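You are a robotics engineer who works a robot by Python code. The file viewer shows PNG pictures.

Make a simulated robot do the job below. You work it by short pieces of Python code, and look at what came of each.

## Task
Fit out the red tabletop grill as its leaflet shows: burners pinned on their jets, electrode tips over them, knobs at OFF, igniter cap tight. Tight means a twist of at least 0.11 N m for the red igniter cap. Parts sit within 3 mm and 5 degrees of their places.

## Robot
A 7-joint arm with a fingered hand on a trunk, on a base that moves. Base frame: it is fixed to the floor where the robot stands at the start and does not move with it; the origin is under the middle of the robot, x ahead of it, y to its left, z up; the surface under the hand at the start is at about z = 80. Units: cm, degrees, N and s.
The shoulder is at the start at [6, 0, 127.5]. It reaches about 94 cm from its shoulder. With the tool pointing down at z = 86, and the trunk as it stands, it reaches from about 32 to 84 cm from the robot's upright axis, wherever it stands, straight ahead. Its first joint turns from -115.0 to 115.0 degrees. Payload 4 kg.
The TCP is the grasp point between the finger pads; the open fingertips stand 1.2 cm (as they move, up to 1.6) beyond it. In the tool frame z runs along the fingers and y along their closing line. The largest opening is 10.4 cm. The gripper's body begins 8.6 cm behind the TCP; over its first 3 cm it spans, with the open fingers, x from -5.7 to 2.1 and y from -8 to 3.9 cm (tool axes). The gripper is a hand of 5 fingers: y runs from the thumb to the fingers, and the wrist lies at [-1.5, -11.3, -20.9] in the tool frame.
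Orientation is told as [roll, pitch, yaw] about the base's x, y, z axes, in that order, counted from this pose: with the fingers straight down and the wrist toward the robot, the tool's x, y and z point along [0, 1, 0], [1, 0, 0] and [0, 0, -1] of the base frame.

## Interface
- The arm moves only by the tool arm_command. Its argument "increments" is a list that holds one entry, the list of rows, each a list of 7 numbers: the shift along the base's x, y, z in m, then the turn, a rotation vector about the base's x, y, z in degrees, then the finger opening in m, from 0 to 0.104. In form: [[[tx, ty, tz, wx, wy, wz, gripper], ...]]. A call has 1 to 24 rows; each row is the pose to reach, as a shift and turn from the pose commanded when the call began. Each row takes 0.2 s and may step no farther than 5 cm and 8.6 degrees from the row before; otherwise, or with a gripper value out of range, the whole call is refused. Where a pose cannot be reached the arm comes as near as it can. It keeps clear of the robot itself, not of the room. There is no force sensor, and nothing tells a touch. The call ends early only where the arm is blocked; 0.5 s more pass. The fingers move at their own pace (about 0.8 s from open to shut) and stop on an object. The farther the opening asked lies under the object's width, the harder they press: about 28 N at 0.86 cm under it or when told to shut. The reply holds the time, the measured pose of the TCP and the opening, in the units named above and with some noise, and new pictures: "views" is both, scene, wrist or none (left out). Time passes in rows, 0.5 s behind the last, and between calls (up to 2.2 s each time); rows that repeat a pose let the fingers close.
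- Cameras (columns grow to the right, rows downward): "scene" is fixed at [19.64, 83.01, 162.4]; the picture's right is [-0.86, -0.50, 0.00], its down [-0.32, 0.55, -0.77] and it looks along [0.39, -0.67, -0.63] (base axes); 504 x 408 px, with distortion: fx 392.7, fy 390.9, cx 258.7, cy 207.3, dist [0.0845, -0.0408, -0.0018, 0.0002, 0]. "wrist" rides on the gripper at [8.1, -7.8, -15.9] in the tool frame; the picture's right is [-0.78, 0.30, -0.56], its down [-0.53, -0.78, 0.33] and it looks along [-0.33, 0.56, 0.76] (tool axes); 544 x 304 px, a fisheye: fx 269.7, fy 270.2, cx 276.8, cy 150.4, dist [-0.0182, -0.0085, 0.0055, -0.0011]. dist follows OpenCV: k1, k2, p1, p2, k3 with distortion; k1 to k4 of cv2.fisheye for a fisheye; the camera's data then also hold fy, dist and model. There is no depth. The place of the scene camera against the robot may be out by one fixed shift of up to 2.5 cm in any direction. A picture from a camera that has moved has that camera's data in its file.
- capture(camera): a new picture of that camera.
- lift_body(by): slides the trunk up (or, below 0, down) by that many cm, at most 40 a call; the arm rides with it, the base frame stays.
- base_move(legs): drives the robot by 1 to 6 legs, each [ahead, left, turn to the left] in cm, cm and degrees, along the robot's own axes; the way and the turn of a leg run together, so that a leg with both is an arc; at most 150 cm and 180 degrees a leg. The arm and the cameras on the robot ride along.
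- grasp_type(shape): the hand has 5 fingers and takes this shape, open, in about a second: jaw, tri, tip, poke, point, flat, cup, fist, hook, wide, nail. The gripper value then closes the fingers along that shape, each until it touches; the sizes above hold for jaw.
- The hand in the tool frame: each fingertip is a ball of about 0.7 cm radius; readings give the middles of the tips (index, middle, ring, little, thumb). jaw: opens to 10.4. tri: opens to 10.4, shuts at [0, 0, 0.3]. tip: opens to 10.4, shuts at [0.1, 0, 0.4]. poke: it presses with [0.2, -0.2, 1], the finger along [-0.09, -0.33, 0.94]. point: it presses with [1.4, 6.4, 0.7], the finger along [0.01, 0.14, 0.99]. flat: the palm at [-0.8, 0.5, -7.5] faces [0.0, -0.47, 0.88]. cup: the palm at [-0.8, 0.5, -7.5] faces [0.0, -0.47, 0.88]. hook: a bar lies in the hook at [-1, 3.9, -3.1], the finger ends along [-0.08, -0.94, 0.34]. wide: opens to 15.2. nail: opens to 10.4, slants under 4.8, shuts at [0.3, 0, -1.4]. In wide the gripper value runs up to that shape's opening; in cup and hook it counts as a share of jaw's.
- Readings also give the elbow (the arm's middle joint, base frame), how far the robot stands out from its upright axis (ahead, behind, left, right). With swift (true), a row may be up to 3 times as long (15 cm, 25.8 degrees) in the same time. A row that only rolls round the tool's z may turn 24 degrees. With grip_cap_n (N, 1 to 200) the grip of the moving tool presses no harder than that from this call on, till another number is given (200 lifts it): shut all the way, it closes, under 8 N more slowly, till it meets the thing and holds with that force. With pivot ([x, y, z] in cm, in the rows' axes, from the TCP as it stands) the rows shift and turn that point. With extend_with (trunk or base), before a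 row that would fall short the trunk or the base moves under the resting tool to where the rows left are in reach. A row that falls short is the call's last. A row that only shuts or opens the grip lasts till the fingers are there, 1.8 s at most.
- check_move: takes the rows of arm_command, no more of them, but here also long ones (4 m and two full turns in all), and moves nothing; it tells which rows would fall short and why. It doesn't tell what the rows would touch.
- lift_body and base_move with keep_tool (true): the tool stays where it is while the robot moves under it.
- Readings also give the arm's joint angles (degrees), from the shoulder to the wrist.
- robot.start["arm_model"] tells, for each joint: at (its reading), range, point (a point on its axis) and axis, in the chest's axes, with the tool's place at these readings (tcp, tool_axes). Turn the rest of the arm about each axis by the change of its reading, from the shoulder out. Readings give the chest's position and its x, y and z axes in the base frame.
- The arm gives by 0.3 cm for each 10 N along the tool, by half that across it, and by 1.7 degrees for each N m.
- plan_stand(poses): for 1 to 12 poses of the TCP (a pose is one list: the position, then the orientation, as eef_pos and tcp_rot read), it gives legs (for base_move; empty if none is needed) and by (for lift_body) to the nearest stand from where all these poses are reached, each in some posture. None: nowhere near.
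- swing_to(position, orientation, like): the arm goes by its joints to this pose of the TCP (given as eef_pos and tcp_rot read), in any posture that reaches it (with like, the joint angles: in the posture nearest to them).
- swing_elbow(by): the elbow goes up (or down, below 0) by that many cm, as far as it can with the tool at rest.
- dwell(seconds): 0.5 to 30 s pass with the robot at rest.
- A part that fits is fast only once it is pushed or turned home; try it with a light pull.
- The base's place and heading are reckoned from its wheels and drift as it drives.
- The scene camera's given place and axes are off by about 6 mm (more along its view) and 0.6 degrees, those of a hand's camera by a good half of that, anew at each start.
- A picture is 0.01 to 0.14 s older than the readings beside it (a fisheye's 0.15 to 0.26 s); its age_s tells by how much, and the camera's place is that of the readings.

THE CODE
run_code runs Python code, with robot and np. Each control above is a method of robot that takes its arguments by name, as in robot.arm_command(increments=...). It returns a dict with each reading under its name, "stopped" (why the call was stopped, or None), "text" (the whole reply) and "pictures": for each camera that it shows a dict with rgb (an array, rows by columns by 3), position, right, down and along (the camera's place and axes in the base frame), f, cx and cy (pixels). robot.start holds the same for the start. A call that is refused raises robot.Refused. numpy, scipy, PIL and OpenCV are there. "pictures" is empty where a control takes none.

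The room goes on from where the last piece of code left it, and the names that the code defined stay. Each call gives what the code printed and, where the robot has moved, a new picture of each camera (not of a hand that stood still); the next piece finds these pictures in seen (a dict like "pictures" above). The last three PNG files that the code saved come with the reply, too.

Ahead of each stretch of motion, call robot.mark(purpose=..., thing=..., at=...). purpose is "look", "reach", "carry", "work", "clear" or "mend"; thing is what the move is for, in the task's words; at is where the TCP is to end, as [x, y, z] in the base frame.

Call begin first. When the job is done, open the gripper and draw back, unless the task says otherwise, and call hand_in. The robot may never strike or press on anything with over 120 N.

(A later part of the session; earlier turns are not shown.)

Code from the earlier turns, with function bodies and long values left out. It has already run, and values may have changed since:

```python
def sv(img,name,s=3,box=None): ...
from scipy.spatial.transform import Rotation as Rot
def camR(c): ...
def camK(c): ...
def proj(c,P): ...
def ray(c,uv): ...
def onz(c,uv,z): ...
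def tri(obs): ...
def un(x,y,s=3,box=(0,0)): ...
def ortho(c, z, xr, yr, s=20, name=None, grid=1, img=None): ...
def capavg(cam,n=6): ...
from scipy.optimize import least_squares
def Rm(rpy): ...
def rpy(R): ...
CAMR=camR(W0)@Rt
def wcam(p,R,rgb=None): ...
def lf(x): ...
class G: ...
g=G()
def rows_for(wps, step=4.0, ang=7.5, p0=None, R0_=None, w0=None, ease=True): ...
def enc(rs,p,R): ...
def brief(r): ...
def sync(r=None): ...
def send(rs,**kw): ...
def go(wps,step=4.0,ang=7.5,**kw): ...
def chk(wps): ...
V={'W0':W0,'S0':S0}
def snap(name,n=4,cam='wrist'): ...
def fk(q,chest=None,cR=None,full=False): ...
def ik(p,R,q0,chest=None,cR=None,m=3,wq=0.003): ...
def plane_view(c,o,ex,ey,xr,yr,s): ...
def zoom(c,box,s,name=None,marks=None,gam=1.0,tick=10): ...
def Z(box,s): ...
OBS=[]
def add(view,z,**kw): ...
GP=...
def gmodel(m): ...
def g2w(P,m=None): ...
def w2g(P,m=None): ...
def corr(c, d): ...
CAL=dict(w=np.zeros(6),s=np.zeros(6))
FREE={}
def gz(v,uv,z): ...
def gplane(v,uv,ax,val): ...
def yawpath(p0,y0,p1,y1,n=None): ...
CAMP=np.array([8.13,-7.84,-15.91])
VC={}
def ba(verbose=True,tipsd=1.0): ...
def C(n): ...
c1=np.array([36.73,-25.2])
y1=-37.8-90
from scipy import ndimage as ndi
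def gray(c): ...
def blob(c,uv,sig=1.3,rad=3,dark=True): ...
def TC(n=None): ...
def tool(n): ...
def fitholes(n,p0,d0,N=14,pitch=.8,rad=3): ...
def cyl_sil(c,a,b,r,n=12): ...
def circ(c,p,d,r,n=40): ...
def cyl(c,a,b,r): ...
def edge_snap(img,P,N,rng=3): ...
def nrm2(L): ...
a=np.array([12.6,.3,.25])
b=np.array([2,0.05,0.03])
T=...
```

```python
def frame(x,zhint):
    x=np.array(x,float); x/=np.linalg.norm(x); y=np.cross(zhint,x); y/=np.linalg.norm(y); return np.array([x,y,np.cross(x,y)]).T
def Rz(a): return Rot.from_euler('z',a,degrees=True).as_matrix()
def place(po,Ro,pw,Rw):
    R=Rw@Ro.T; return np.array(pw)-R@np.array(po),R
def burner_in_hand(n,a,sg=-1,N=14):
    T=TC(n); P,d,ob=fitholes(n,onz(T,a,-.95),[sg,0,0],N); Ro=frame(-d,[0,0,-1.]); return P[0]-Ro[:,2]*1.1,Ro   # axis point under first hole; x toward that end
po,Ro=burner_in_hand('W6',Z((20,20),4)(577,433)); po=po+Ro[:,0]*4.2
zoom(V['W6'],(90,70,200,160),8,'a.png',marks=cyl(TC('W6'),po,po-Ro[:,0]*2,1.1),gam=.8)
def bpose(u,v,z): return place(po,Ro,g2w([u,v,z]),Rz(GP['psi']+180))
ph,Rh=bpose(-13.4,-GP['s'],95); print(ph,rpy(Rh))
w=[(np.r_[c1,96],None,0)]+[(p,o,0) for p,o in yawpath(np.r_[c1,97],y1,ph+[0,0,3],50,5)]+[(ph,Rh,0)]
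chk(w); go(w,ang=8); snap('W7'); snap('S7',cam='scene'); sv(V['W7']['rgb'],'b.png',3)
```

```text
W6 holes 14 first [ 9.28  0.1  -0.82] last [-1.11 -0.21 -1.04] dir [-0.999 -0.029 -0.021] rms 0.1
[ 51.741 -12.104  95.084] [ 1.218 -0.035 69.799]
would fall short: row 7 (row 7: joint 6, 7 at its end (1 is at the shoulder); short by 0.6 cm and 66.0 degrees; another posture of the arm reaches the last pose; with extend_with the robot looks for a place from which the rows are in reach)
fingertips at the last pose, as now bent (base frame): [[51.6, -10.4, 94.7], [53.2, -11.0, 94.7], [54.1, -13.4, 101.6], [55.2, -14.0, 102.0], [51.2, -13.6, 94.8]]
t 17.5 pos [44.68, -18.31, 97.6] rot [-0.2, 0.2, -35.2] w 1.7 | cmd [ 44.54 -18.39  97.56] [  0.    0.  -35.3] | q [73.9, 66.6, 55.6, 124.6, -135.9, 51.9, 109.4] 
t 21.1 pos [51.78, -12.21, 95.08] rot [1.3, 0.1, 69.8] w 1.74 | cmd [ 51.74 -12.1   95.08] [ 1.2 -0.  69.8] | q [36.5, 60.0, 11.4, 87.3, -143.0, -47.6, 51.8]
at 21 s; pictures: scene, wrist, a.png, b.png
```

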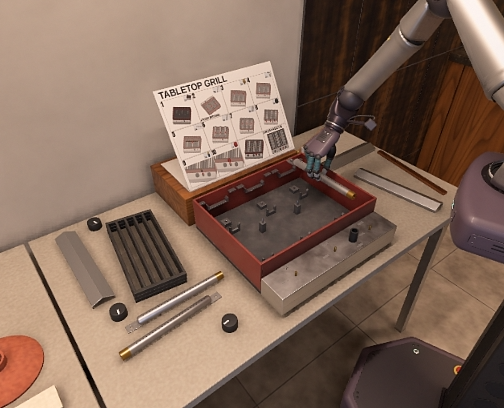

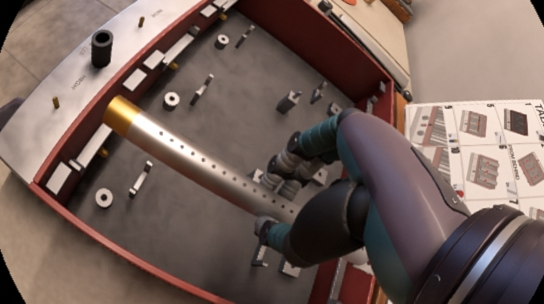

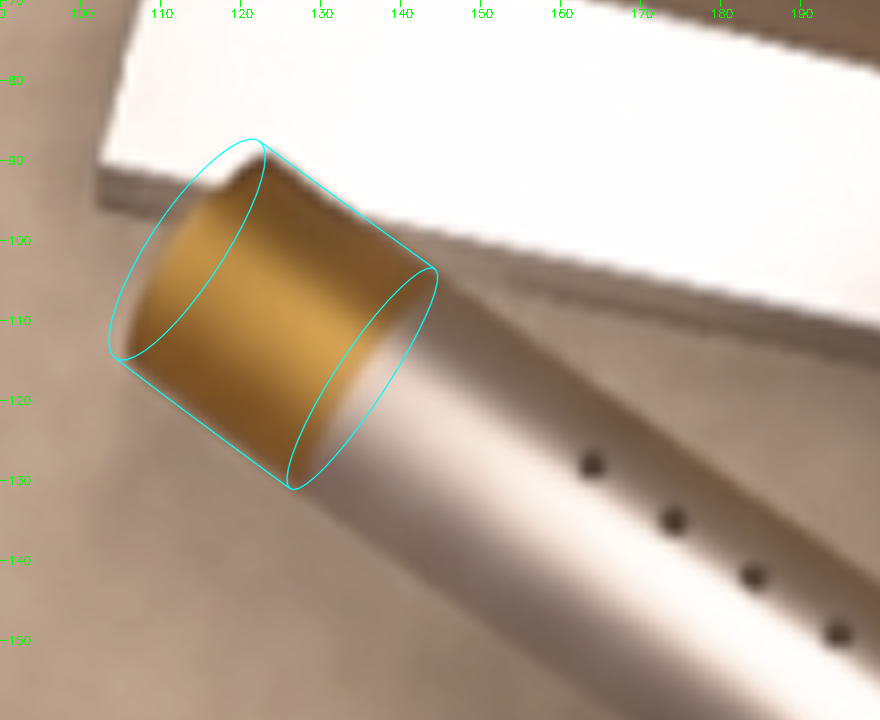

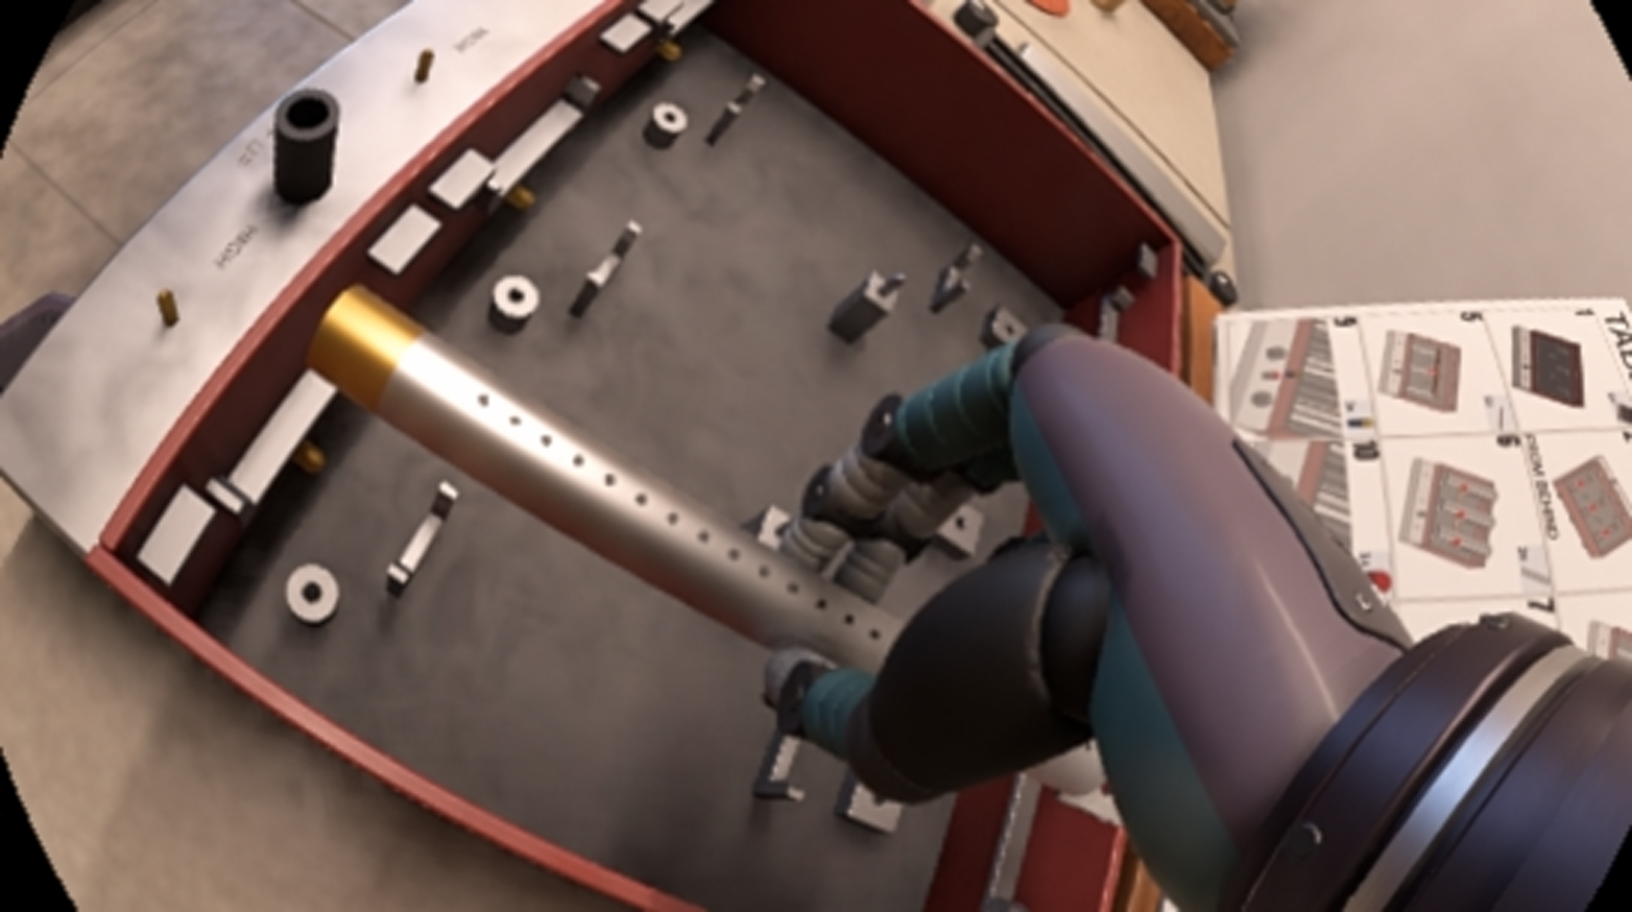

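```python
def auto(n,names,rad=4,sd=.2,quiet=False):
    gm=gmodel(GP); out={}
    for k in names:
        p=g2w(gm[k]); uv=proj(C(n),p); dist=np.linalg.norm(p-C(n)['position'])
        dark=k[:3] in('pad','soc'); b,s=blob(V[n],uv,max(1,270/dist*(.2 if dark else .17)),rad,dark)
        if b is not None and s>6: add(n,lambda x,y:(x,y),**{k:(b[0],b[1],sd if dark else .4)}); out[k]=((b-uv).round(1).tolist(),round(s))
    if not quiet: print(n,out)
auto('W7',['sockL','sockM','sockR','padL','padM','fRl','fRr','fMl','fLl'])
add('W7',un,tube=(307,112,.5),stemR=(165,295,.5),stemM=(427,54,.6),pegL=(901,278,.6),rimFR=(86,557,.7),rimBL=(1180,240,.7),rRr=(795,794,.5))
add('W5',Z((20,20),4),tAn=(341,108,.4)); add('W6',Z((20,20),4),tAn=(331,283,.4),tAr=(365,152,.4),tAf=(392,100,.6))
ba()
def T_in(n,P):
    p,R=tool(n); return (np.array(P)-p)@R
po,Ro=burner_in_hand('W7',un(483,400)); po=po+Ro[:,0]*4.0
p,R=tool('W7'); print(po,Ro[:,0],'end',w2g(p+R@po),'tab hole',w2g(p+R@(po-Ro[:,0]*25.9)))
c=C('W7'); mk=[]
for v in(-1,0,1): mk+=cyl(c,g2w([-15.55,v*GP['s'],85.1]),g2w([-13.9,v*GP['s'],85.1]),.4)
zoom(V['W7'],(20,90,170,220),9,'a.png',marks=mk+cyl(TC(),po,po-Ro[:,0]*2,1.1)); zoom(V['W7'],(130,0,270,120),9,'b.png',marks=mk)
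```

```text
W7 {'sockL': ([-2.9, 1.0], 88), 'sockM': ([-2.9, 2.7], 122), 'sockR': ([-1.5, 5.1], 91), 'padL': ([-2.1, -0.5], 31), 'padM': ([-1.6, 0.7], 43), 'fRl': ([-2.3, 3.9], 85), 'fRr': ([1.9, 0.4], 74), 'fMl': ([-3.0, 1.3], 58), 'fLl': ([-3.0, 0.2], 43)}
x=56.88(0.08) y=0.54(0.07) psi=-21.90(0.14) s=13.93(0.04) padu=10.67(0.05) padz=84.03(0.12) socku=-11.93(0.05) sockv=-3.62(0.03) sockz=84.38(0.13) ru=6.03(0.04) fu=-9.64(0.04) pw=1.64(0.01) pz=85.70(0.12) pegu=1.54(0.06) pegv=7.00(0.04) pegz=87.72(0.14) a=16.01(0.05) b=21.43(0.06) rimz=92.64(0.12) ai=15.60(0.39) bi=20.95(0.31) flz=82.81(0.52) stemu=-20.60(0.07) stemz=89.12(0.12) tubeu=-20.63(0.07) tubev=-6.97(0.06) tubez=91.24(0.13) panu=-24.26(0.14) panz=87.71(0.19)
wrist [ 0.22 -0.33 -0.1   0.29 -0.07  0.09] [0.05 0.05 0.08 0.1  0.1  0.11] scene [ 1.51 -0.58 -0.63 -0.02  0.11 -0.15] [0.35 0.32 0.35 0.15 0.15 0.13] rms 1.0110811001115687
{'W0': [0.03, 0.06, -0.07, -0.0, 0.01, 0.02], 'W1': [0.03, 0.06, 0.08, 0.05, -0.03, -0.04], 'W2': [-0.09, 0.06, 0.02, -0.03, -0.11, -0.09], 'W3': [0.11, -0.02, 0.02, 0.01, 0.15, -0.0], 'W4': [-0.08, 0.02, -0.11, 0.03, -0.13, -0.06], 'W5': [-0.01, -0.0, -0.01, 0.0, -0.01, -0.0], 'W6': [0.02, 0.01, 0.02, -0.01, 0.02, 0.0], 'W7': [0.05, -0.13, 0.01, -0.12, 0.16, 0.61]}
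{'b1hole': [26.66, -17.42, 80.78], 'bat': [70.11, -35.7, 85.57], 'bh1': [43.87, -30.83, 82.41], 'bh13': [36.31, -24.93, 82.27], 'bh7': [40.11, -27.89, 82.4], 'cap': [55.19, -26.75, 82.82], 'e1': [69.92, -40.74, 84.71], 'e2': [69.76, -44.85, 84.62], 'e3': [69.37, -48.19, 85.38], 'grBR': [95.63, 16.6, 83.84], 'grFL': [76.36, 43.66, 83.62], 'grFR': [69.49, 31.77, 83.63], 'hFR': [66.41, -63.52, 82.43], 'hNR': [67.89, -32.71, 82.03], 'lfBL': [83.87, 10.91, 91.61], 'lfBR': [67.43, -27.72, 91.75], 'lfTL': [97.42, 5.02, 118.03], 'lfTR': [81.25, -33.5, 118.01], 'p1': [69.16, -51.95, 84.87], 'p2': [68.96, -55.72, 84.98], 'p3': [68.82, -59.6, 84.93], 'tAf': [46.59, -43.7, 81.3], 'tAn': [47.84, -38.13, 81.24], 'tAr': [47.2, -40.99, 82.56], 'tBn': [58.17, -31.93, 81.57], 'tBn2': [47.01, -60.03, 81.49], 'tBr': [60.89, -32.98, 82.85], 'tBr2': [49.78, -60.55, 83.07], 'tabC': [72.09, -72.76, 80.71]}
[('S0', 'b1hole', array([-1. , -0.3])), ('S0', 'lfBR', array([ 0.1, -1. ])), ('W0', 'panBR', array([ 1.7, -0.6])), ('W1', 'lfBL', array([ 0.4, -1.5])), ('W2', 'lfBL', array([0.3, 2.1])), ('W2', 'lfBR', array([-1.2, -0.4])), ('W3', 'tAf', array([ 1. , -0.1])), ('W7', 'fRr', array([-3.7,  3.8])), ('T', 'tip', array([-1.4, -1.2])), ('T', 'tip', array([-1. ,  0.9])), ('T', 'tip', array([ 0.4, -1.2]))]
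W7 holes 14 first [ 9.22 -0.1  -0.57] last [-1.17 -0.07 -0.93] dir [-0.999  0.003 -0.034] rms 0.08
[13.185 -0.108  0.662] [ 0.999 -0.003  0.034] end [-13.304 -13.92   94.881] tab hole [ 12.588 -13.342  95.181]
at 21 s; pictures: a.png, b.png
```

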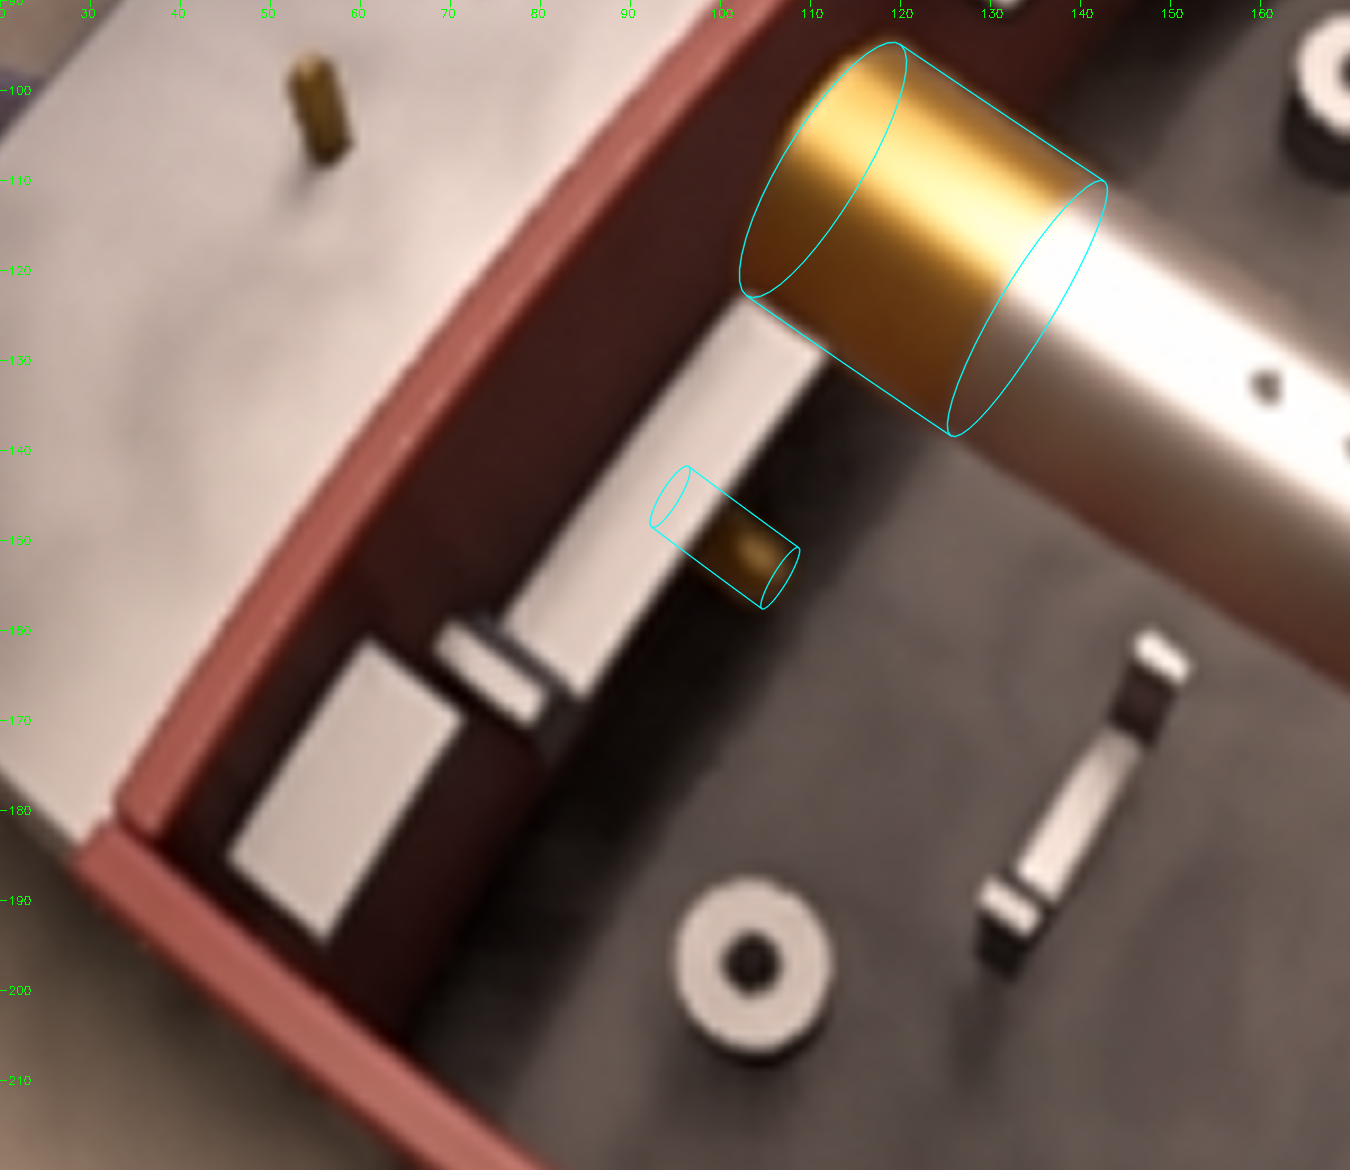

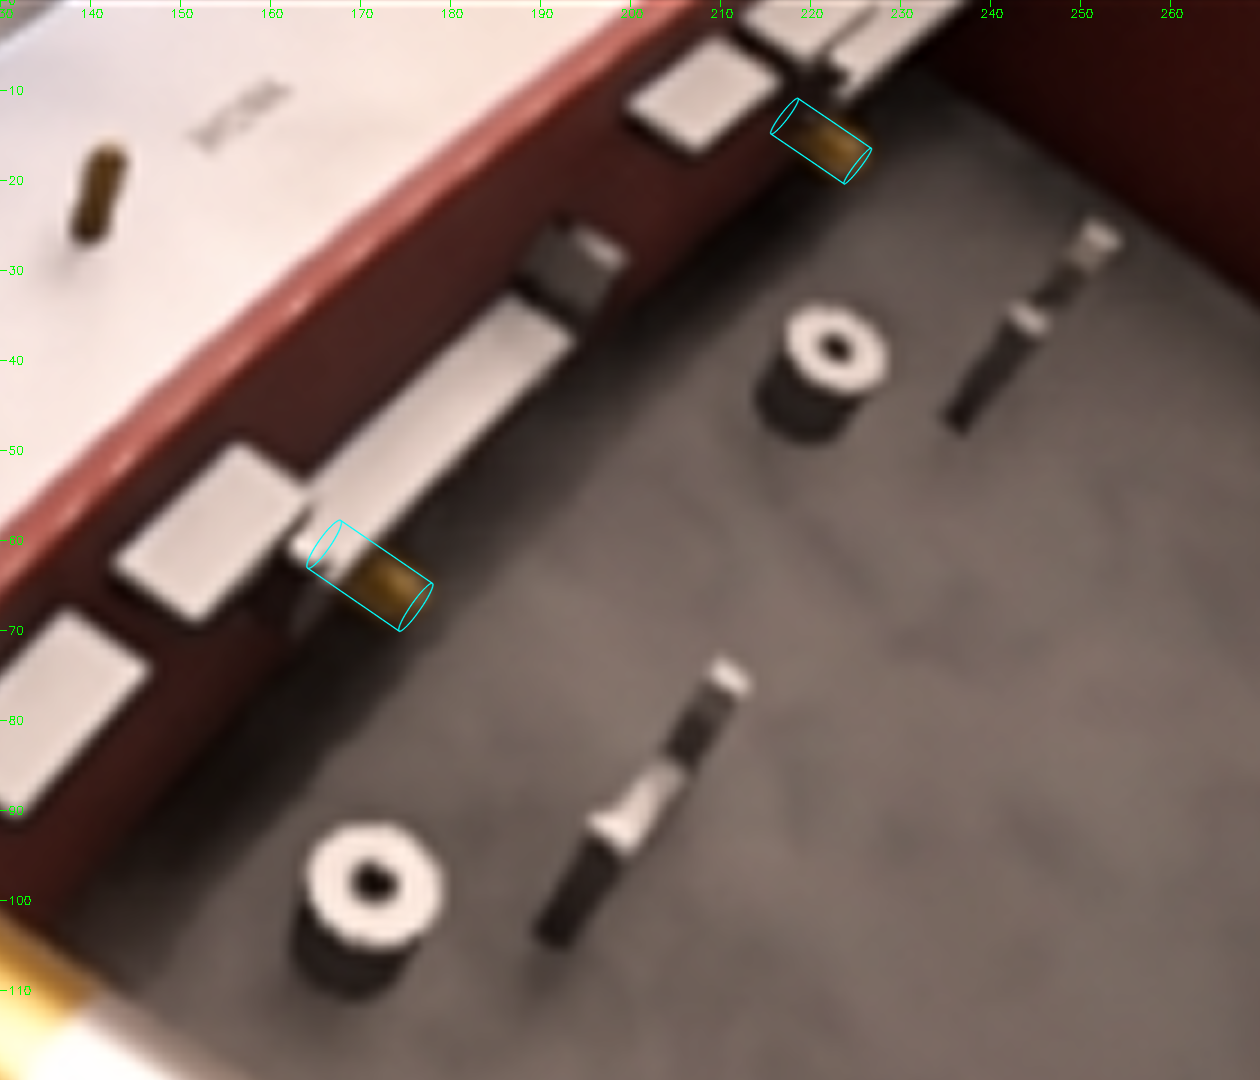

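```python
add('W7',Z((20,90),9),fRr=(1008,906),fRl=(1162,657)); add('W7',Z((130,0),9),fLr=(1029,320),fMl=(729,677),fLl=(1099,237))
VSD=[.1]*3+[.2]*3; ba()
def offs(n):
    p,R=tool(n); pc,Rc=V[n]['cmd']; return pc-p,Rc@R.T
def cmd_for(n,p,R):
    dp,dR=offs(n); return np.array(p)+dp,dR@R
for n in VC: dp,dR=offs(n); print(n,dp,Rot.from_matrix(dR).as_rotvec(degrees=True))
po,Ro=burner_in_hand('W7',un(483,400)); po=po+Ro[:,0]*4.0
p,R=tool('W7'); print(po,Ro[:,0],'end',w2g(p+R@po),'tab hole',w2g(p+R@(po-Ro[:,0]*25.9)))
```

```text
x=56.92(0.11) y=0.54(0.10) psi=-21.95(0.19) s=13.94(0.05) padu=10.69(0.06) padz=83.99(0.16) socku=-11.93(0.06) sockv=-3.61(0.03) sockz=84.32(0.16) ru=6.05(0.05) fu=-9.64(0.05) pw=1.66(0.01) pz=85.65(0.16) pegu=1.55(0.06) pegv=7.00(0.05) pegz=87.68(0.17) a=16.03(0.07) b=21.43(0.08) rimz=92.61(0.15) ai=15.56(0.39) bi=20.92(0.31) flz=82.83(0.53) stemu=-20.60(0.09) stemz=89.11(0.16) tubeu=-20.64(0.09) tubev=-6.96(0.07) tubez=91.21(0.16) panu=-24.27(0.15) panz=87.66(0.21)
wrist [ 0.22 -0.36 -0.08  0.27 -0.14  0.07] [0.06 0.06 0.1  0.14 0.15 0.16] scene [ 1.28 -0.53 -0.61 -0.01  0.19 -0.21] [0.43 0.33 0.45 0.15 0.18 0.16] rms 0.5963105690078555
{'W0': [0.04, 0.09, -0.11, -0.02, 0.07, 0.06], 'W1': [0.06, 0.07, 0.1, 0.05, -0.03, 0.03], 'W2': [-0.08, 0.1, 0.07, -0.06, -0.3, -0.3], 'W3': [0.07, -0.03, -0.01, 0.03, 0.25, 0.0], 'W4': [-0.03, 0.03, -0.12, 0.11, -0.24, -0.17], 'W5': [-0.02, 0.0, -0.01, 0.0, -0.03, -0.01], 'W6': [0.0, -0.0, 0.02, -0.03, 0.02, -0.01], 'W7': [0.03, -0.18, 0.03, -0.25, 0.29, 0.61]}
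{'b1hole': [26.65, -17.43, 80.78], 'bat': [70.15, -35.75, 85.52], 'bh1': [43.87, -30.86, 82.38], 'bh13': [36.3, -24.97, 82.28], 'bh7': [40.1, -27.92, 82.39], 'cap': [55.21, -26.76, 82.8], 'e1': [69.96, -40.8, 84.65], 'e2': [69.8, -44.92, 84.57], 'e3': [69.41, -48.26, 85.35], 'grBR': [95.68, 16.61, 83.79], 'grFL': [76.4, 43.7, 83.6], 'grFR': [69.54, 31.81, 83.61], 'hFR': [66.43, -63.58, 82.41], 'hNR': [67.93, -32.76, 81.98], 'lfBL': [83.85, 10.94, 91.57], 'lfBR': [67.49, -27.76, 91.68], 'lfTL': [97.43, 5.16, 117.92], 'lfTR': [81.58, -33.75, 117.88], 'p1': [69.2, -52.01, 84.84], 'p2': [69.0, -55.78, 84.95], 'p3': [68.85, -59.67, 84.91], 'tAf': [46.62, -43.76, 81.24], 'tAn': [47.87, -38.18, 81.2], 'tAr': [47.23, -41.05, 82.51], 'tBn': [58.19, -31.98, 81.53], 'tBn2': [47.03, -60.08, 81.49], 'tBr': [60.91, -33.03, 82.8], 'tBr2': [49.8, -60.59, 83.07], 'tabC': [72.12, -72.84, 80.69]}
[('W0', 'panBR', array([ 1.5, -0.6])), ('W1', 'lfBL', array([ 0. , -1.3])), ('W2', 'lfBL', array([0.5, 1.2])), ('T', 'tip', array([-1.2, -0.9])), ('T', 'tip', array([-0.8,  1.2]))]
W0 [ 0.036 -0.077 -0.088] [0.028 0.042 0.079]
W1 [-0.314 -0.119 -0.068] [0.057 0.062 0.01 ]
W2 [-0.183 -0.073  0.118] [ 0.    -0.494 -0.448]
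W3 [ 0.088 -0.097  0.026] [ 0.299 -0.255 -0.169]
W4 [-0.079 -0.11  -0.139] [ 0.075 -0.114 -0.196]
W5 [ 0.132 -0.102  0.028] [-0.035 -0.426 -0.088]
W6 [ 0.04  -0.172 -0.   ] [-0.13  -0.387 -0.131]
W7 [ 0.002 -0.117 -0.164] [-0.16   0.109  0.693]
W7 holes 14 first [ 9.24 -0.07 -0.57] last [-1.15 -0.04 -0.92] dir [-0.999  0.003 -0.034] rms 0.08
[13.2   -0.086  0.668] [ 0.999 -0.003  0.034] end [-13.328 -13.885  94.85 ] tab hole [ 12.564 -13.325  95.192]
at 21 s; pictures: none, as the robot has not moved
```

```python
def reg(n,names=None,extra=(),sdp=.15,sdr=.35,quiet=False,rad=5):
    # register one wrist view on the grill; leaves the correction in VC
    gm=gmodel(GP); base=corr(V[n],CAL['w']); VC.setdefault(n,np.zeros(6))
    if names:
        auto(n,names,rad,quiet=quiet)
    ob=[o for o in OBS if o[0]==n and (o[1] in gm or o[1] in FREE)]
    P=np.array([g2w(gm[o[1]]) if o[1] in gm else FREE[o[1]] for o in ob]+[e[0] for e in extra]); U=np.array([o[2] for o in ob]+[e[1] for e in extra]); S=np.array([o[3] for o in ob]+[.4]*len(extra))[:,None]
    r=least_squares(lambda x:np.r_[((proj(corr(base,x),P)-U)/S).ravel(),x/([sdp]*3+[sdr]*3)],VC[n],loss='soft_l1',f_scale=2)
    VC[n]=r.x; e=proj(C(n),P)-U; dp,dR=offs(n)
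    print(n,'reg',r.x.round(2),'res',{(ob[i][1] if i<len(ob) else i):e[i].round(1).tolist() for i in range(len(e))},'offs',dp.round(2),Rot.from_matrix(dR).as_rotvec(degrees=True).round(2))
def gmarks(n):
    c=C(n); mk=[proj(c,g2w(v)) for v in gmodel(GP).values()]
    for v in(-1,0,1): mk+=cyl(c,g2w([-15.55,v*GP['s'],85.08]),g2w([-13.9,v*GP['s'],85.08]),.4)
    return mk
S_=GP['s']
p,R=cmd_for('W7',*bpose(-13.35,-S_,92.5)); p2,R2=cmd_for('W7',*bpose(-13.35,-S_,87.0))
go([(p,R,0,1.5),(p2,R2,0,1.4)]); snap('W8'); reg('W8',['sockR','sockM','fRr','fMl'])
po,Ro=burner_in_hand('W8',un(483,400)); po=po+Ro[:,0]*4.0
p,R=tool('W8'); print(po,Ro[:,0],'end',w2g(p+R@po),'tab hole',w2g(p+R@(po-Ro[:,0]*25.9)))
zoom(V['W8'],(0,0,330,304),4,'a.png',marks=gmarks('W8'))
```

```text
t 22.9 pos [51.55, -12.34, 86.94] rot [2.1, 0.1, 68.8] w 1.74 | cmd [ 51.6  -12.42  87.06] [ 2.   0.2 68.6] | q [34.8, 71.4, 8.9, 81.3, -138.7, -44.5, 46.3] 
W8 {'sockR': ([0.5, -0.2], 121), 'sockM': ([-0.6, 0.5], 123), 'fRr': ([0.8, 0.7], 68), 'fMl': ([-0.4, 0.3], 49)}
W8 reg [ 0.   -0.   -0.15 -0.04  0.16  0.07] res {'sockR': [0.0, 0.2], 'sockM': [0.2, -0.0], 'fRr': [-0.5, -0.8], 'fMl': [-0.3, 0.1]} offs [ 0.03 -0.22 -0.02] [-0.19  0.15 -0.05]
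W8 holes 14 first [ 9.24 -0.08 -0.59] last [-1.16 -0.04 -0.91] dir [-1.     0.004 -0.031] rms 0.09
[13.203 -0.103  0.632] [ 1.    -0.005  0.031] end [-13.415 -14.051  86.89 ] tab hole [ 12.482 -13.682  86.833]
at 23 s; pictures: scene, wrist, a.png
```

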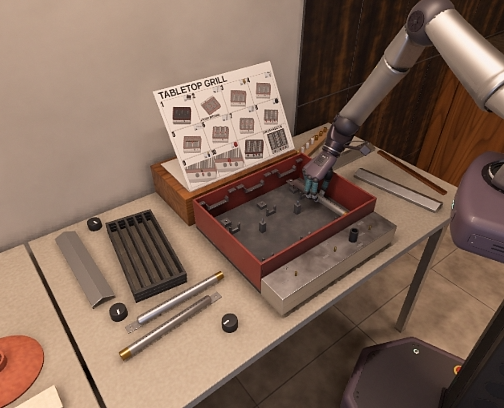

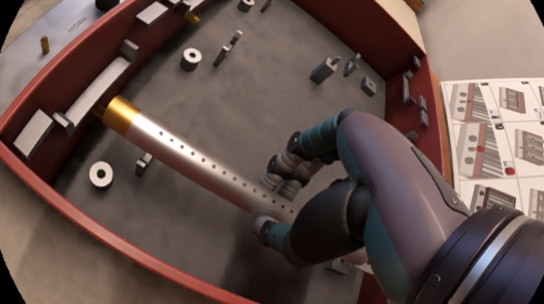

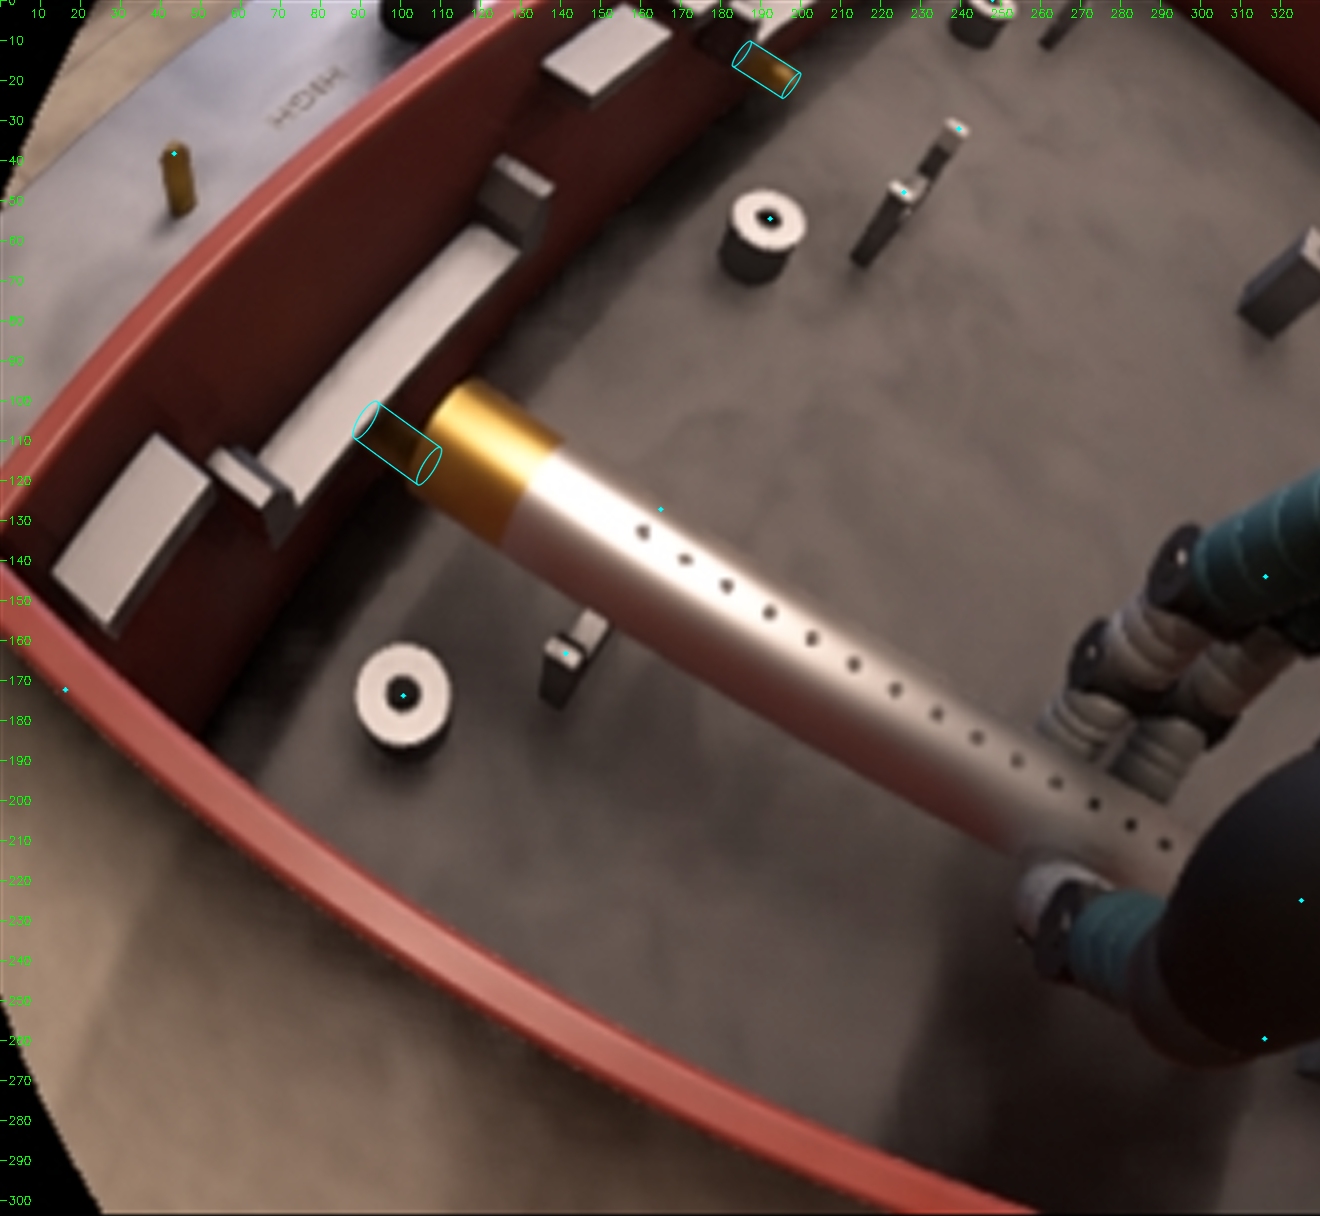

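```python
snap('W8b'); 
print(V['W8']['position'],V['W8b']['position'],V['W8']['age_s'],V['W8b']['age_s'],Rot.from_matrix(camR(V['W8']).T@camR(V['W8b'])).as_rotvec(degrees=True))
reg('W8b',['sockR','sockM','fMr','fMl','padL'])
print([ (o[0],o[1],o[2]) for o in OBS if o[0] in('W8','W8b') and o[1][:4]=='sock'])
po,Ro=burner_in_hand('W8b',un(483,400)); po=po+Ro[:,0]*4.0
p,R=tool('W8b'); print(po,Ro[:,0],'end',w2g(p+R@po),'tab hole',w2g(p+R@(po-Ro[:,0]*25.9)))
```

```text
[ 41.7  -16.68 103.13] [ 41.7  -16.68 103.13] 0.222 0.222 [0. 0. 0.]
W8b {'sockR': ([0.5, -0.2], 124), 'sockM': ([-0.6, 0.5], 126), 'fMr': ([-0.2, 0.4], 66), 'fMl': ([-0.4, 0.3], 50), 'padL': ([-1.5, -0.9], 23)}
W8b reg [-0.01  0.04 -0.16 -0.04  0.17  0.25] res {'sockR': [0.2, 0.1], 'sockM': [-0.0, -0.2], 'fMr': [-0.6, -0.2], 'fMl': [-0.6, -0.1], 'padL': [0.2, 0.3]} offs [ 0.04 -0.17 -0.01] [-0.29  0.09  0.09]
[('W8', 'sockR', array([100.704, 173.627])), ('W8', 'sockM', array([192.251,  54.599])), ('W8b', 'sockR', array([100.702, 173.629])), ('W8b', 'sockM', array([192.248,  54.601]))]
W8b holes 14 first [ 9.24 -0.08 -0.59] last [-1.16 -0.04 -0.91] dir [-1.     0.004 -0.031] rms 0.09
[13.203 -0.101  0.633] [ 1.    -0.004  0.031] end [-13.406 -14.06   86.89 ] tab hole [ 12.492 -13.759  86.794]
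at 23 s; pictures: none, as the robot has not moved
```

```python
def rows_for(wps,step=4.0,ang=7.5,p0=None,R0_=None,w0=None,ease=True):
    p=g.p.copy() if p0 is None else np.array(p0,float); R=g.R.copy() if R0_ is None else R0_; w=g.w if w0 is None else w0
    segs=[]
    for wp in wps:
        q=p if wp[0] is None else np.array(wp[0],float)
        Q=R if wp[1] is None else (np.array(wp[1]) if np.ndim(wp[1])==2 else Rm(wp[1]))
        w2=w if len(wp)<3 or wp[2] is None else wp[2]; stp=wp[3] if len(wp)>3 else step
        rv=Rot.from_matrix(Q@R.T).as_rotvec()
        cost=max(np.linalg.norm(q-p)/stp,np.degrees(np.linalg.norm(rv))/(ang*min(1,stp/2.0)))
        segs.append((p,R,w,q,rv,w2,cost)); p,R,w=q,Q,w2
    if sum(s[-1] for s in segs)<1e-6: return [(p,R,w)]
    out=[]
    for k,(p,R,w,q,rv,w2,cost) in enumerate(segs):
        last=k==len(segs)-1
        if last and ease and cost>1e-6:
            n=max(1,int(np.ceil(cost-.6))); inc=np.r_[np.ones(n),.5,.1] if cost>.6 else np.array([1,.1])
        else: inc=np.ones(max(1,int(np.ceil(cost-1e-9))))
        for t in np.cumsum(inc)/inc.sum(): out.append((p+(q-p)*t,Rot.from_rotvec(rv*t).as_matrix()@R,w+(w2-w)*t))
    return out
def snap(name,n=3,cam='wrist'):
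    c=capavg(cam,n); c.pop('reps'); c['rd']={k:v for k,v in g.last.items() if k not in('pictures','text')}; c['cmd']=(g.p.copy(),g.R.copy()); V[name]=c; return c
robot.mark(purpose='work',thing='first burner onto its jet',at=list(bpose(-15.21,-S_,85.1)[0]))
pa,Ra=cmd_for('W8b',*bpose(-13.3,-S_,85.15)); pb,Rb=cmd_for('W8b',*bpose(-15.21,-S_,85.1))
go([(pa,Ra,0,.7),(pb,Rb,0,.5)]); snap('W9'); reg('W9',['sockR','sockM','fMr','fMl','padL'])
po,Ro=burner_in_hand('W9',un(483,400)); po=po+Ro[:,0]*4.0
p,R=tool('W9'); print(po,Ro[:,0],'end',w2g(p+R@po),'tab hole',w2g(p+R@(po-Ro[:,0]*25.9)))
zoom(V['W9'],(0,0,330,304),4,'a.png',marks=gmarks('W9'),gam=.7)
```

```text
t 24.9 pos [50.11, -11.6, 85.25] rot [1.9, 0.4, 67.9] w 1.74 | cmd [ 49.91 -11.78  85.32] [ 1.8  0.3 67.9] | q [35.7, 72.5, 9.4, 84.0, -136.7, -41.0, 43.0] 
W9 {'sockR': ([-3.0, -3.4], 129), 'sockM': ([-2.1, -2.6], 129), 'fMr': ([-1.7, -2.9], 60), 'fMl': ([-2.2, -3.3], 41), 'padL': ([-1.2, -2.5], 21)}
W9 reg [ 0.16  0.15  0.07 -0.27  0.08  0.05] res {'sockR': [0.1, 0.1], 'sockM': [-0.1, -0.3], 'fMr': [-0.5, -0.1], 'fMl': [0.2, 0.6], 'padL': [0.1, 0.1]} offs [-0.23 -0.03 -0.11] [0.17 0.06 0.21]
W9 holes 14 first [ 9.25 -0.09 -0.58] last [-1.15 -0.04 -0.92] dir [-0.999  0.005 -0.033] rms 0.1
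[13.208 -0.115  0.655] [ 0.999 -0.005  0.033] end [-14.914 -13.961  85.154] tab hole [ 10.986 -13.997  85.268]
at 25 s; pictures: scene, wrist, a.png
```

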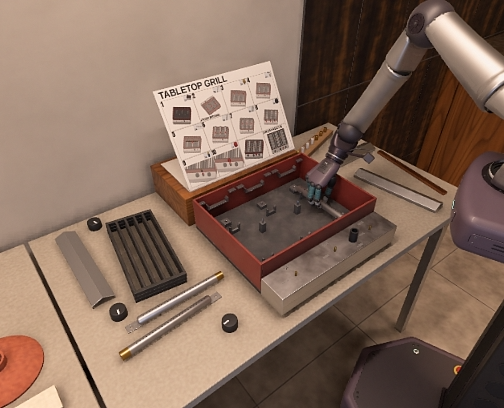

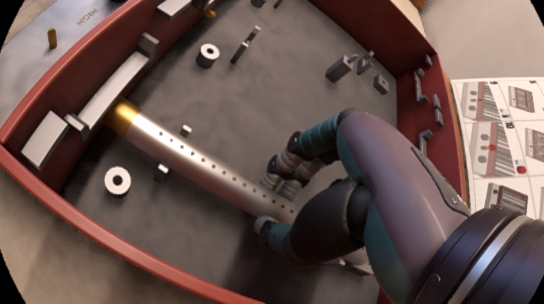

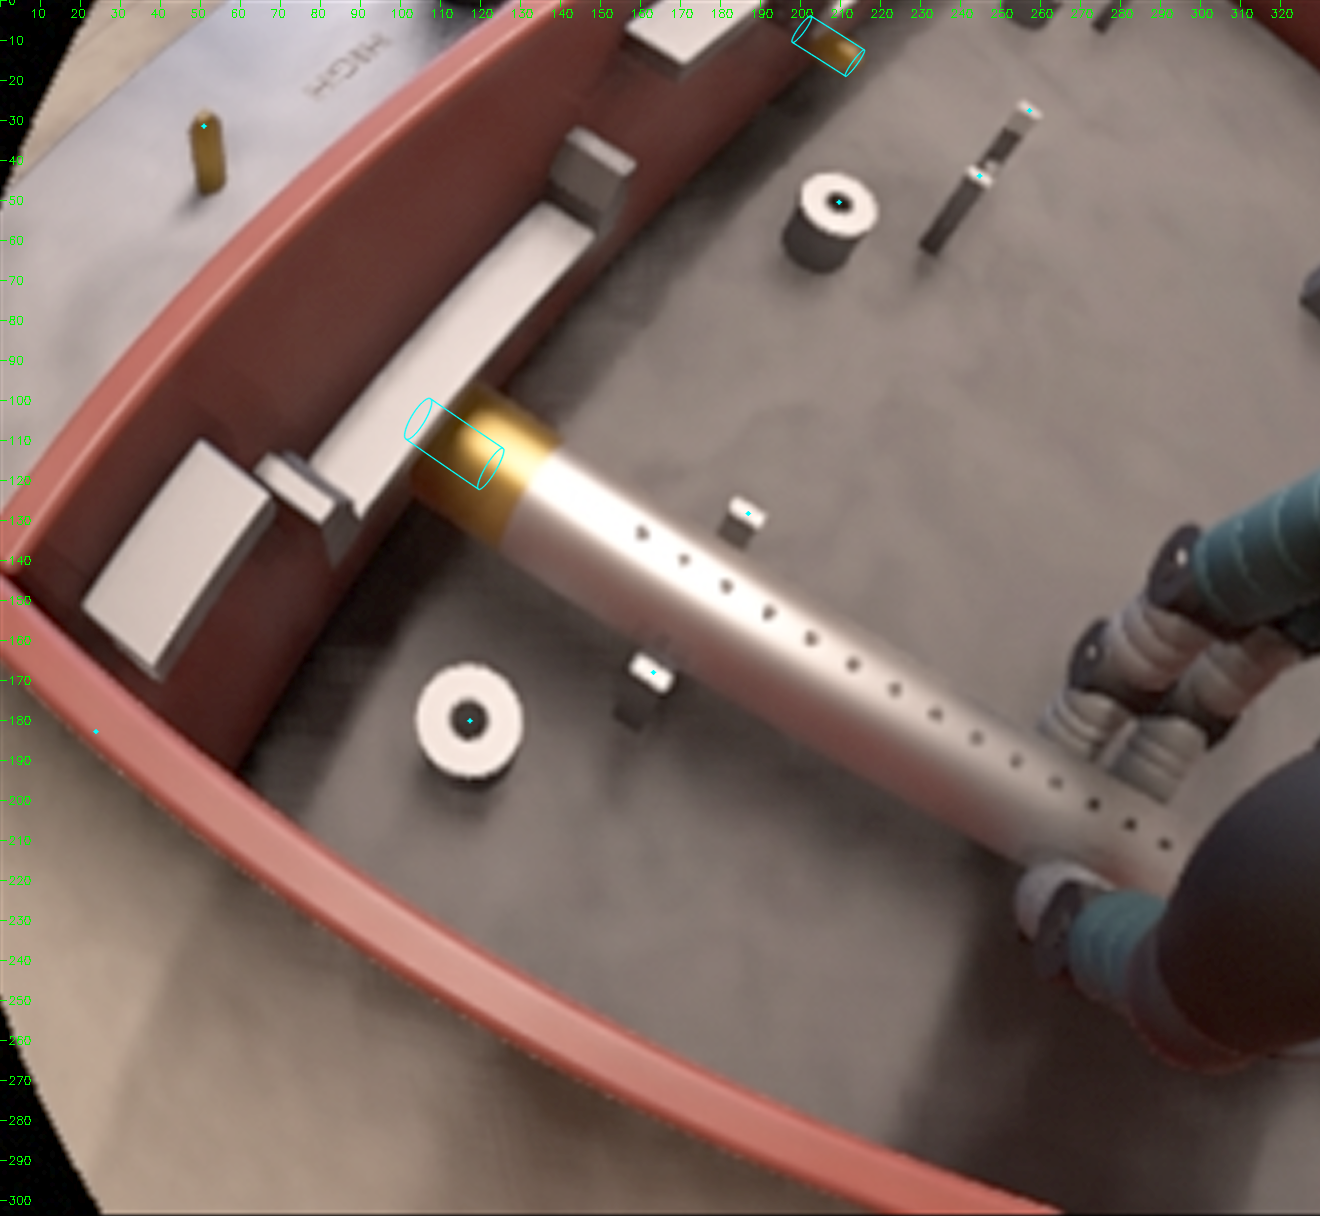

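```python
pb,Rb=cmd_for('W9',*bpose(-15.25,-S_,85.08))
go([(pb,Rb,0,.5)]); snap('W10'); reg('W10',['sockR','sockM','fMr','fMl','padL','fRl','fRr'])
po,Ro=burner_in_hand('W10',un(483,400)); po=po+Ro[:,0]*4.0
p,R=tool('W10'); print(po,Ro[:,0],'end',w2g(p+R@po),'tab hole',w2g(p+R@(po-Ro[:,0]*25.9)))
snap('S10',6,'scene'); zoom(V['S10'],(270,160,360,230),12,'a.png',gam=.7)
```

```text
t 25.8 pos [49.66, -11.66, 85.21] rot [2.1, 0.1, 67.9] w 1.67 | cmd [ 49.61 -11.62  85.19] [ 2.  -0.1 68. ] | q [35.8, 72.7, 9.4, 84.3, -136.5, -41.2, 42.8] 
W10 {'sockR': ([-2.2, -1.7], 131), 'sockM': ([-2.5, -0.9], 126), 'fMr': ([-1.7, -1.1], 58), 'fMl': ([-2.1, -1.2], 36), 'padL': ([-2.2, -2.1], 16), 'fRl': ([-3.1, -2.7], 79), 'fRr': ([-2.6, -2.0], 112)}
W10 reg [ 0.14  0.11 -0.05 -0.15  0.19  0.26] res {'sockR': [0.1, -0.0], 'sockM': [-0.1, -0.3], 'fMr': [-1.0, -0.2], 'fMl': [-0.7, -0.1], 'padL': [0.2, 0.3], 'fRl': [0.4, 0.9], 'fRr': [0.1, 0.0]} offs [-0.18 -0.09 -0.11] [ 0.23 -0.07  0.36]
W10 holes 14 first [ 9.24 -0.07 -0.46] last [-1.15 -0.04 -0.92] dir [-0.999  0.003 -0.044] rms 0.09
[13.189 -0.082  0.819] [ 0.999 -0.003  0.044] end [-15.304 -13.848  84.938] tab hole [ 10.594 -13.965  85.193]
at 26 s; pictures: scene, wrist, a.png
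```

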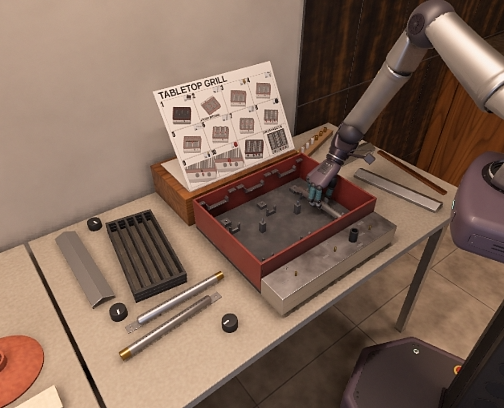

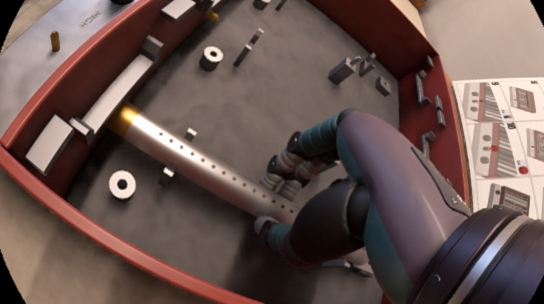

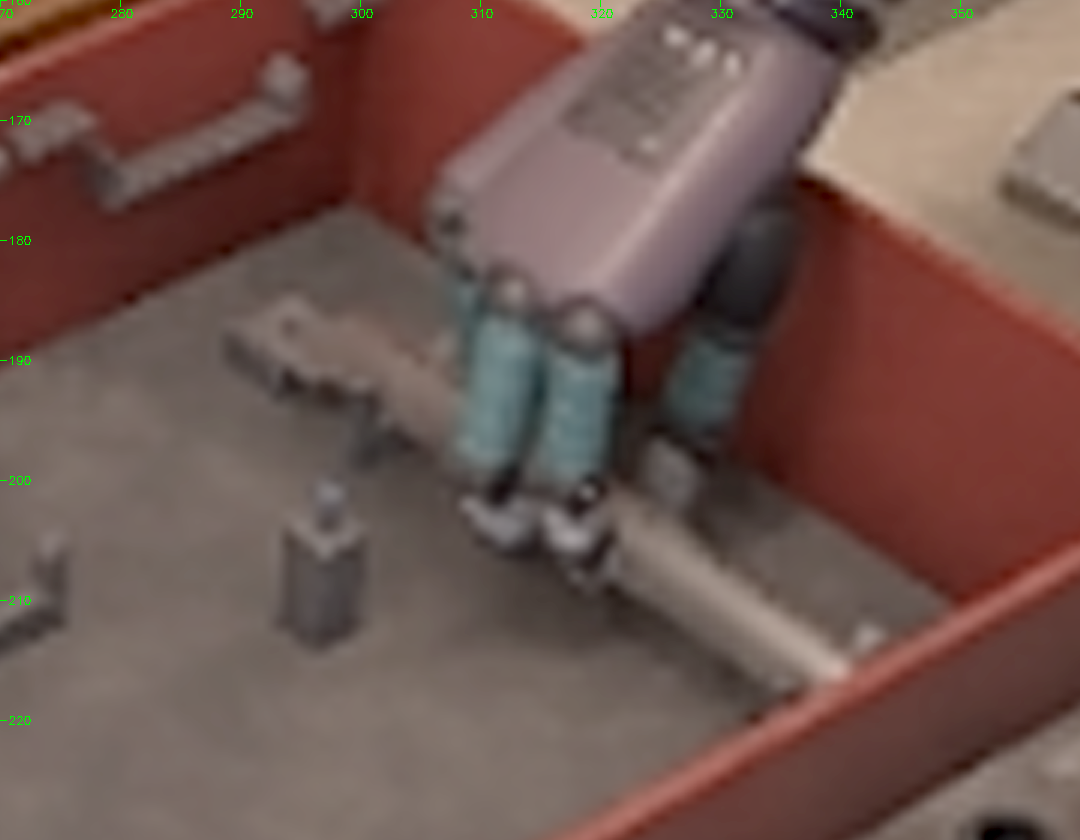

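```python
zs=Z((110,260),11); cs=C('S0')
bA=dict(h=onz(cs,zs(228,735),80.7),e=onz(cs,zs(1230,150),81.35)); bB=dict(h=onz(cs,zs(1163,400),80.7),e=onz(cs,zs(122,1058),81.35))
for b in(bA,bB):
    d=(b['e']-b['h'])[:2]; print(b,np.linalg.norm(d),np.degrees(np.arctan2(d[1],d[0])))
robot.mark(purpose='clear',thing='first burner',at=[55,-3,100])
go([(None,None,3.6)])
go([(g.p+[0,0,3],None,3.8,1.5),(g.p+[0,0,11],None,4.2),((55,-3,100),(0,0,20),4.2)]); snap('W11'); reg('W11',['sockL','sockM','padL','fLl','fLr','fMl','fMr'])
zoom(V['W11'],(0,0,400,304),4,'a.png',marks=gmarks('W11'),gam=.8)
```

```text
{'h': array([72.252, 49.814, 80.7  ]), 'e': array([62.553, 25.694, 81.35 ])} 25.996705229874195 -111.90608465573995
{'h': array([59.91 , 32.385, 80.7  ]), 'e': array([68.255, 56.576, 81.35 ])} 25.589486089735473 70.96693052824259
t 27.4 pos [49.61, -11.61, 85.21] rot [2.0, -0.3, 67.9] w 3.82 | cmd [ 49.61 -11.62  85.19] [ 2.  -0.1 68. ] | q [36.2, 72.8, 9.7, 84.4, -136.3, -41.1, 42.2] 
t 30.5 pos [55.23, -2.86, 100.05] rot [0.0, 0.0, 20.1] w 4.2 | cmd [ 55.  -3. 100.] [-0.  0. 20.] | q [52.5, 60.6, 51.7, 109.9, -111.0, 16.1, 56.7] 
W11 {'sockL': ([-0.8, -0.6], 119), 'sockM': ([-1.2, -0.6], 110), 'padL': ([-0.8, -0.6], 47), 'fLl': ([-0.5, -0.9], 70), 'fLr': ([-2.2, -5.2], 56), 'fMl': ([-1.9, -0.3], 68), 'fMr': ([-1.3, 0.0], 82)}
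W11 reg [ 0.05 -0.01  0.07 -0.1   0.1  -0.12] res {'sockL': [-0.3, -0.2], 'sockM': [-0.0, 0.1], 'padL': [0.0, 0.0], 'fLl': [-0.4, 0.1], 'fLr': [1.1, 4.5], 'fMl': [0.6, -0.2], 'fMr': [0.0, -0.5]} offs [-0.12 -0.05 -0.13] [ 0.33  0.11 -0.05]
at 31 s; pictures: scene, wrist, a.png
```

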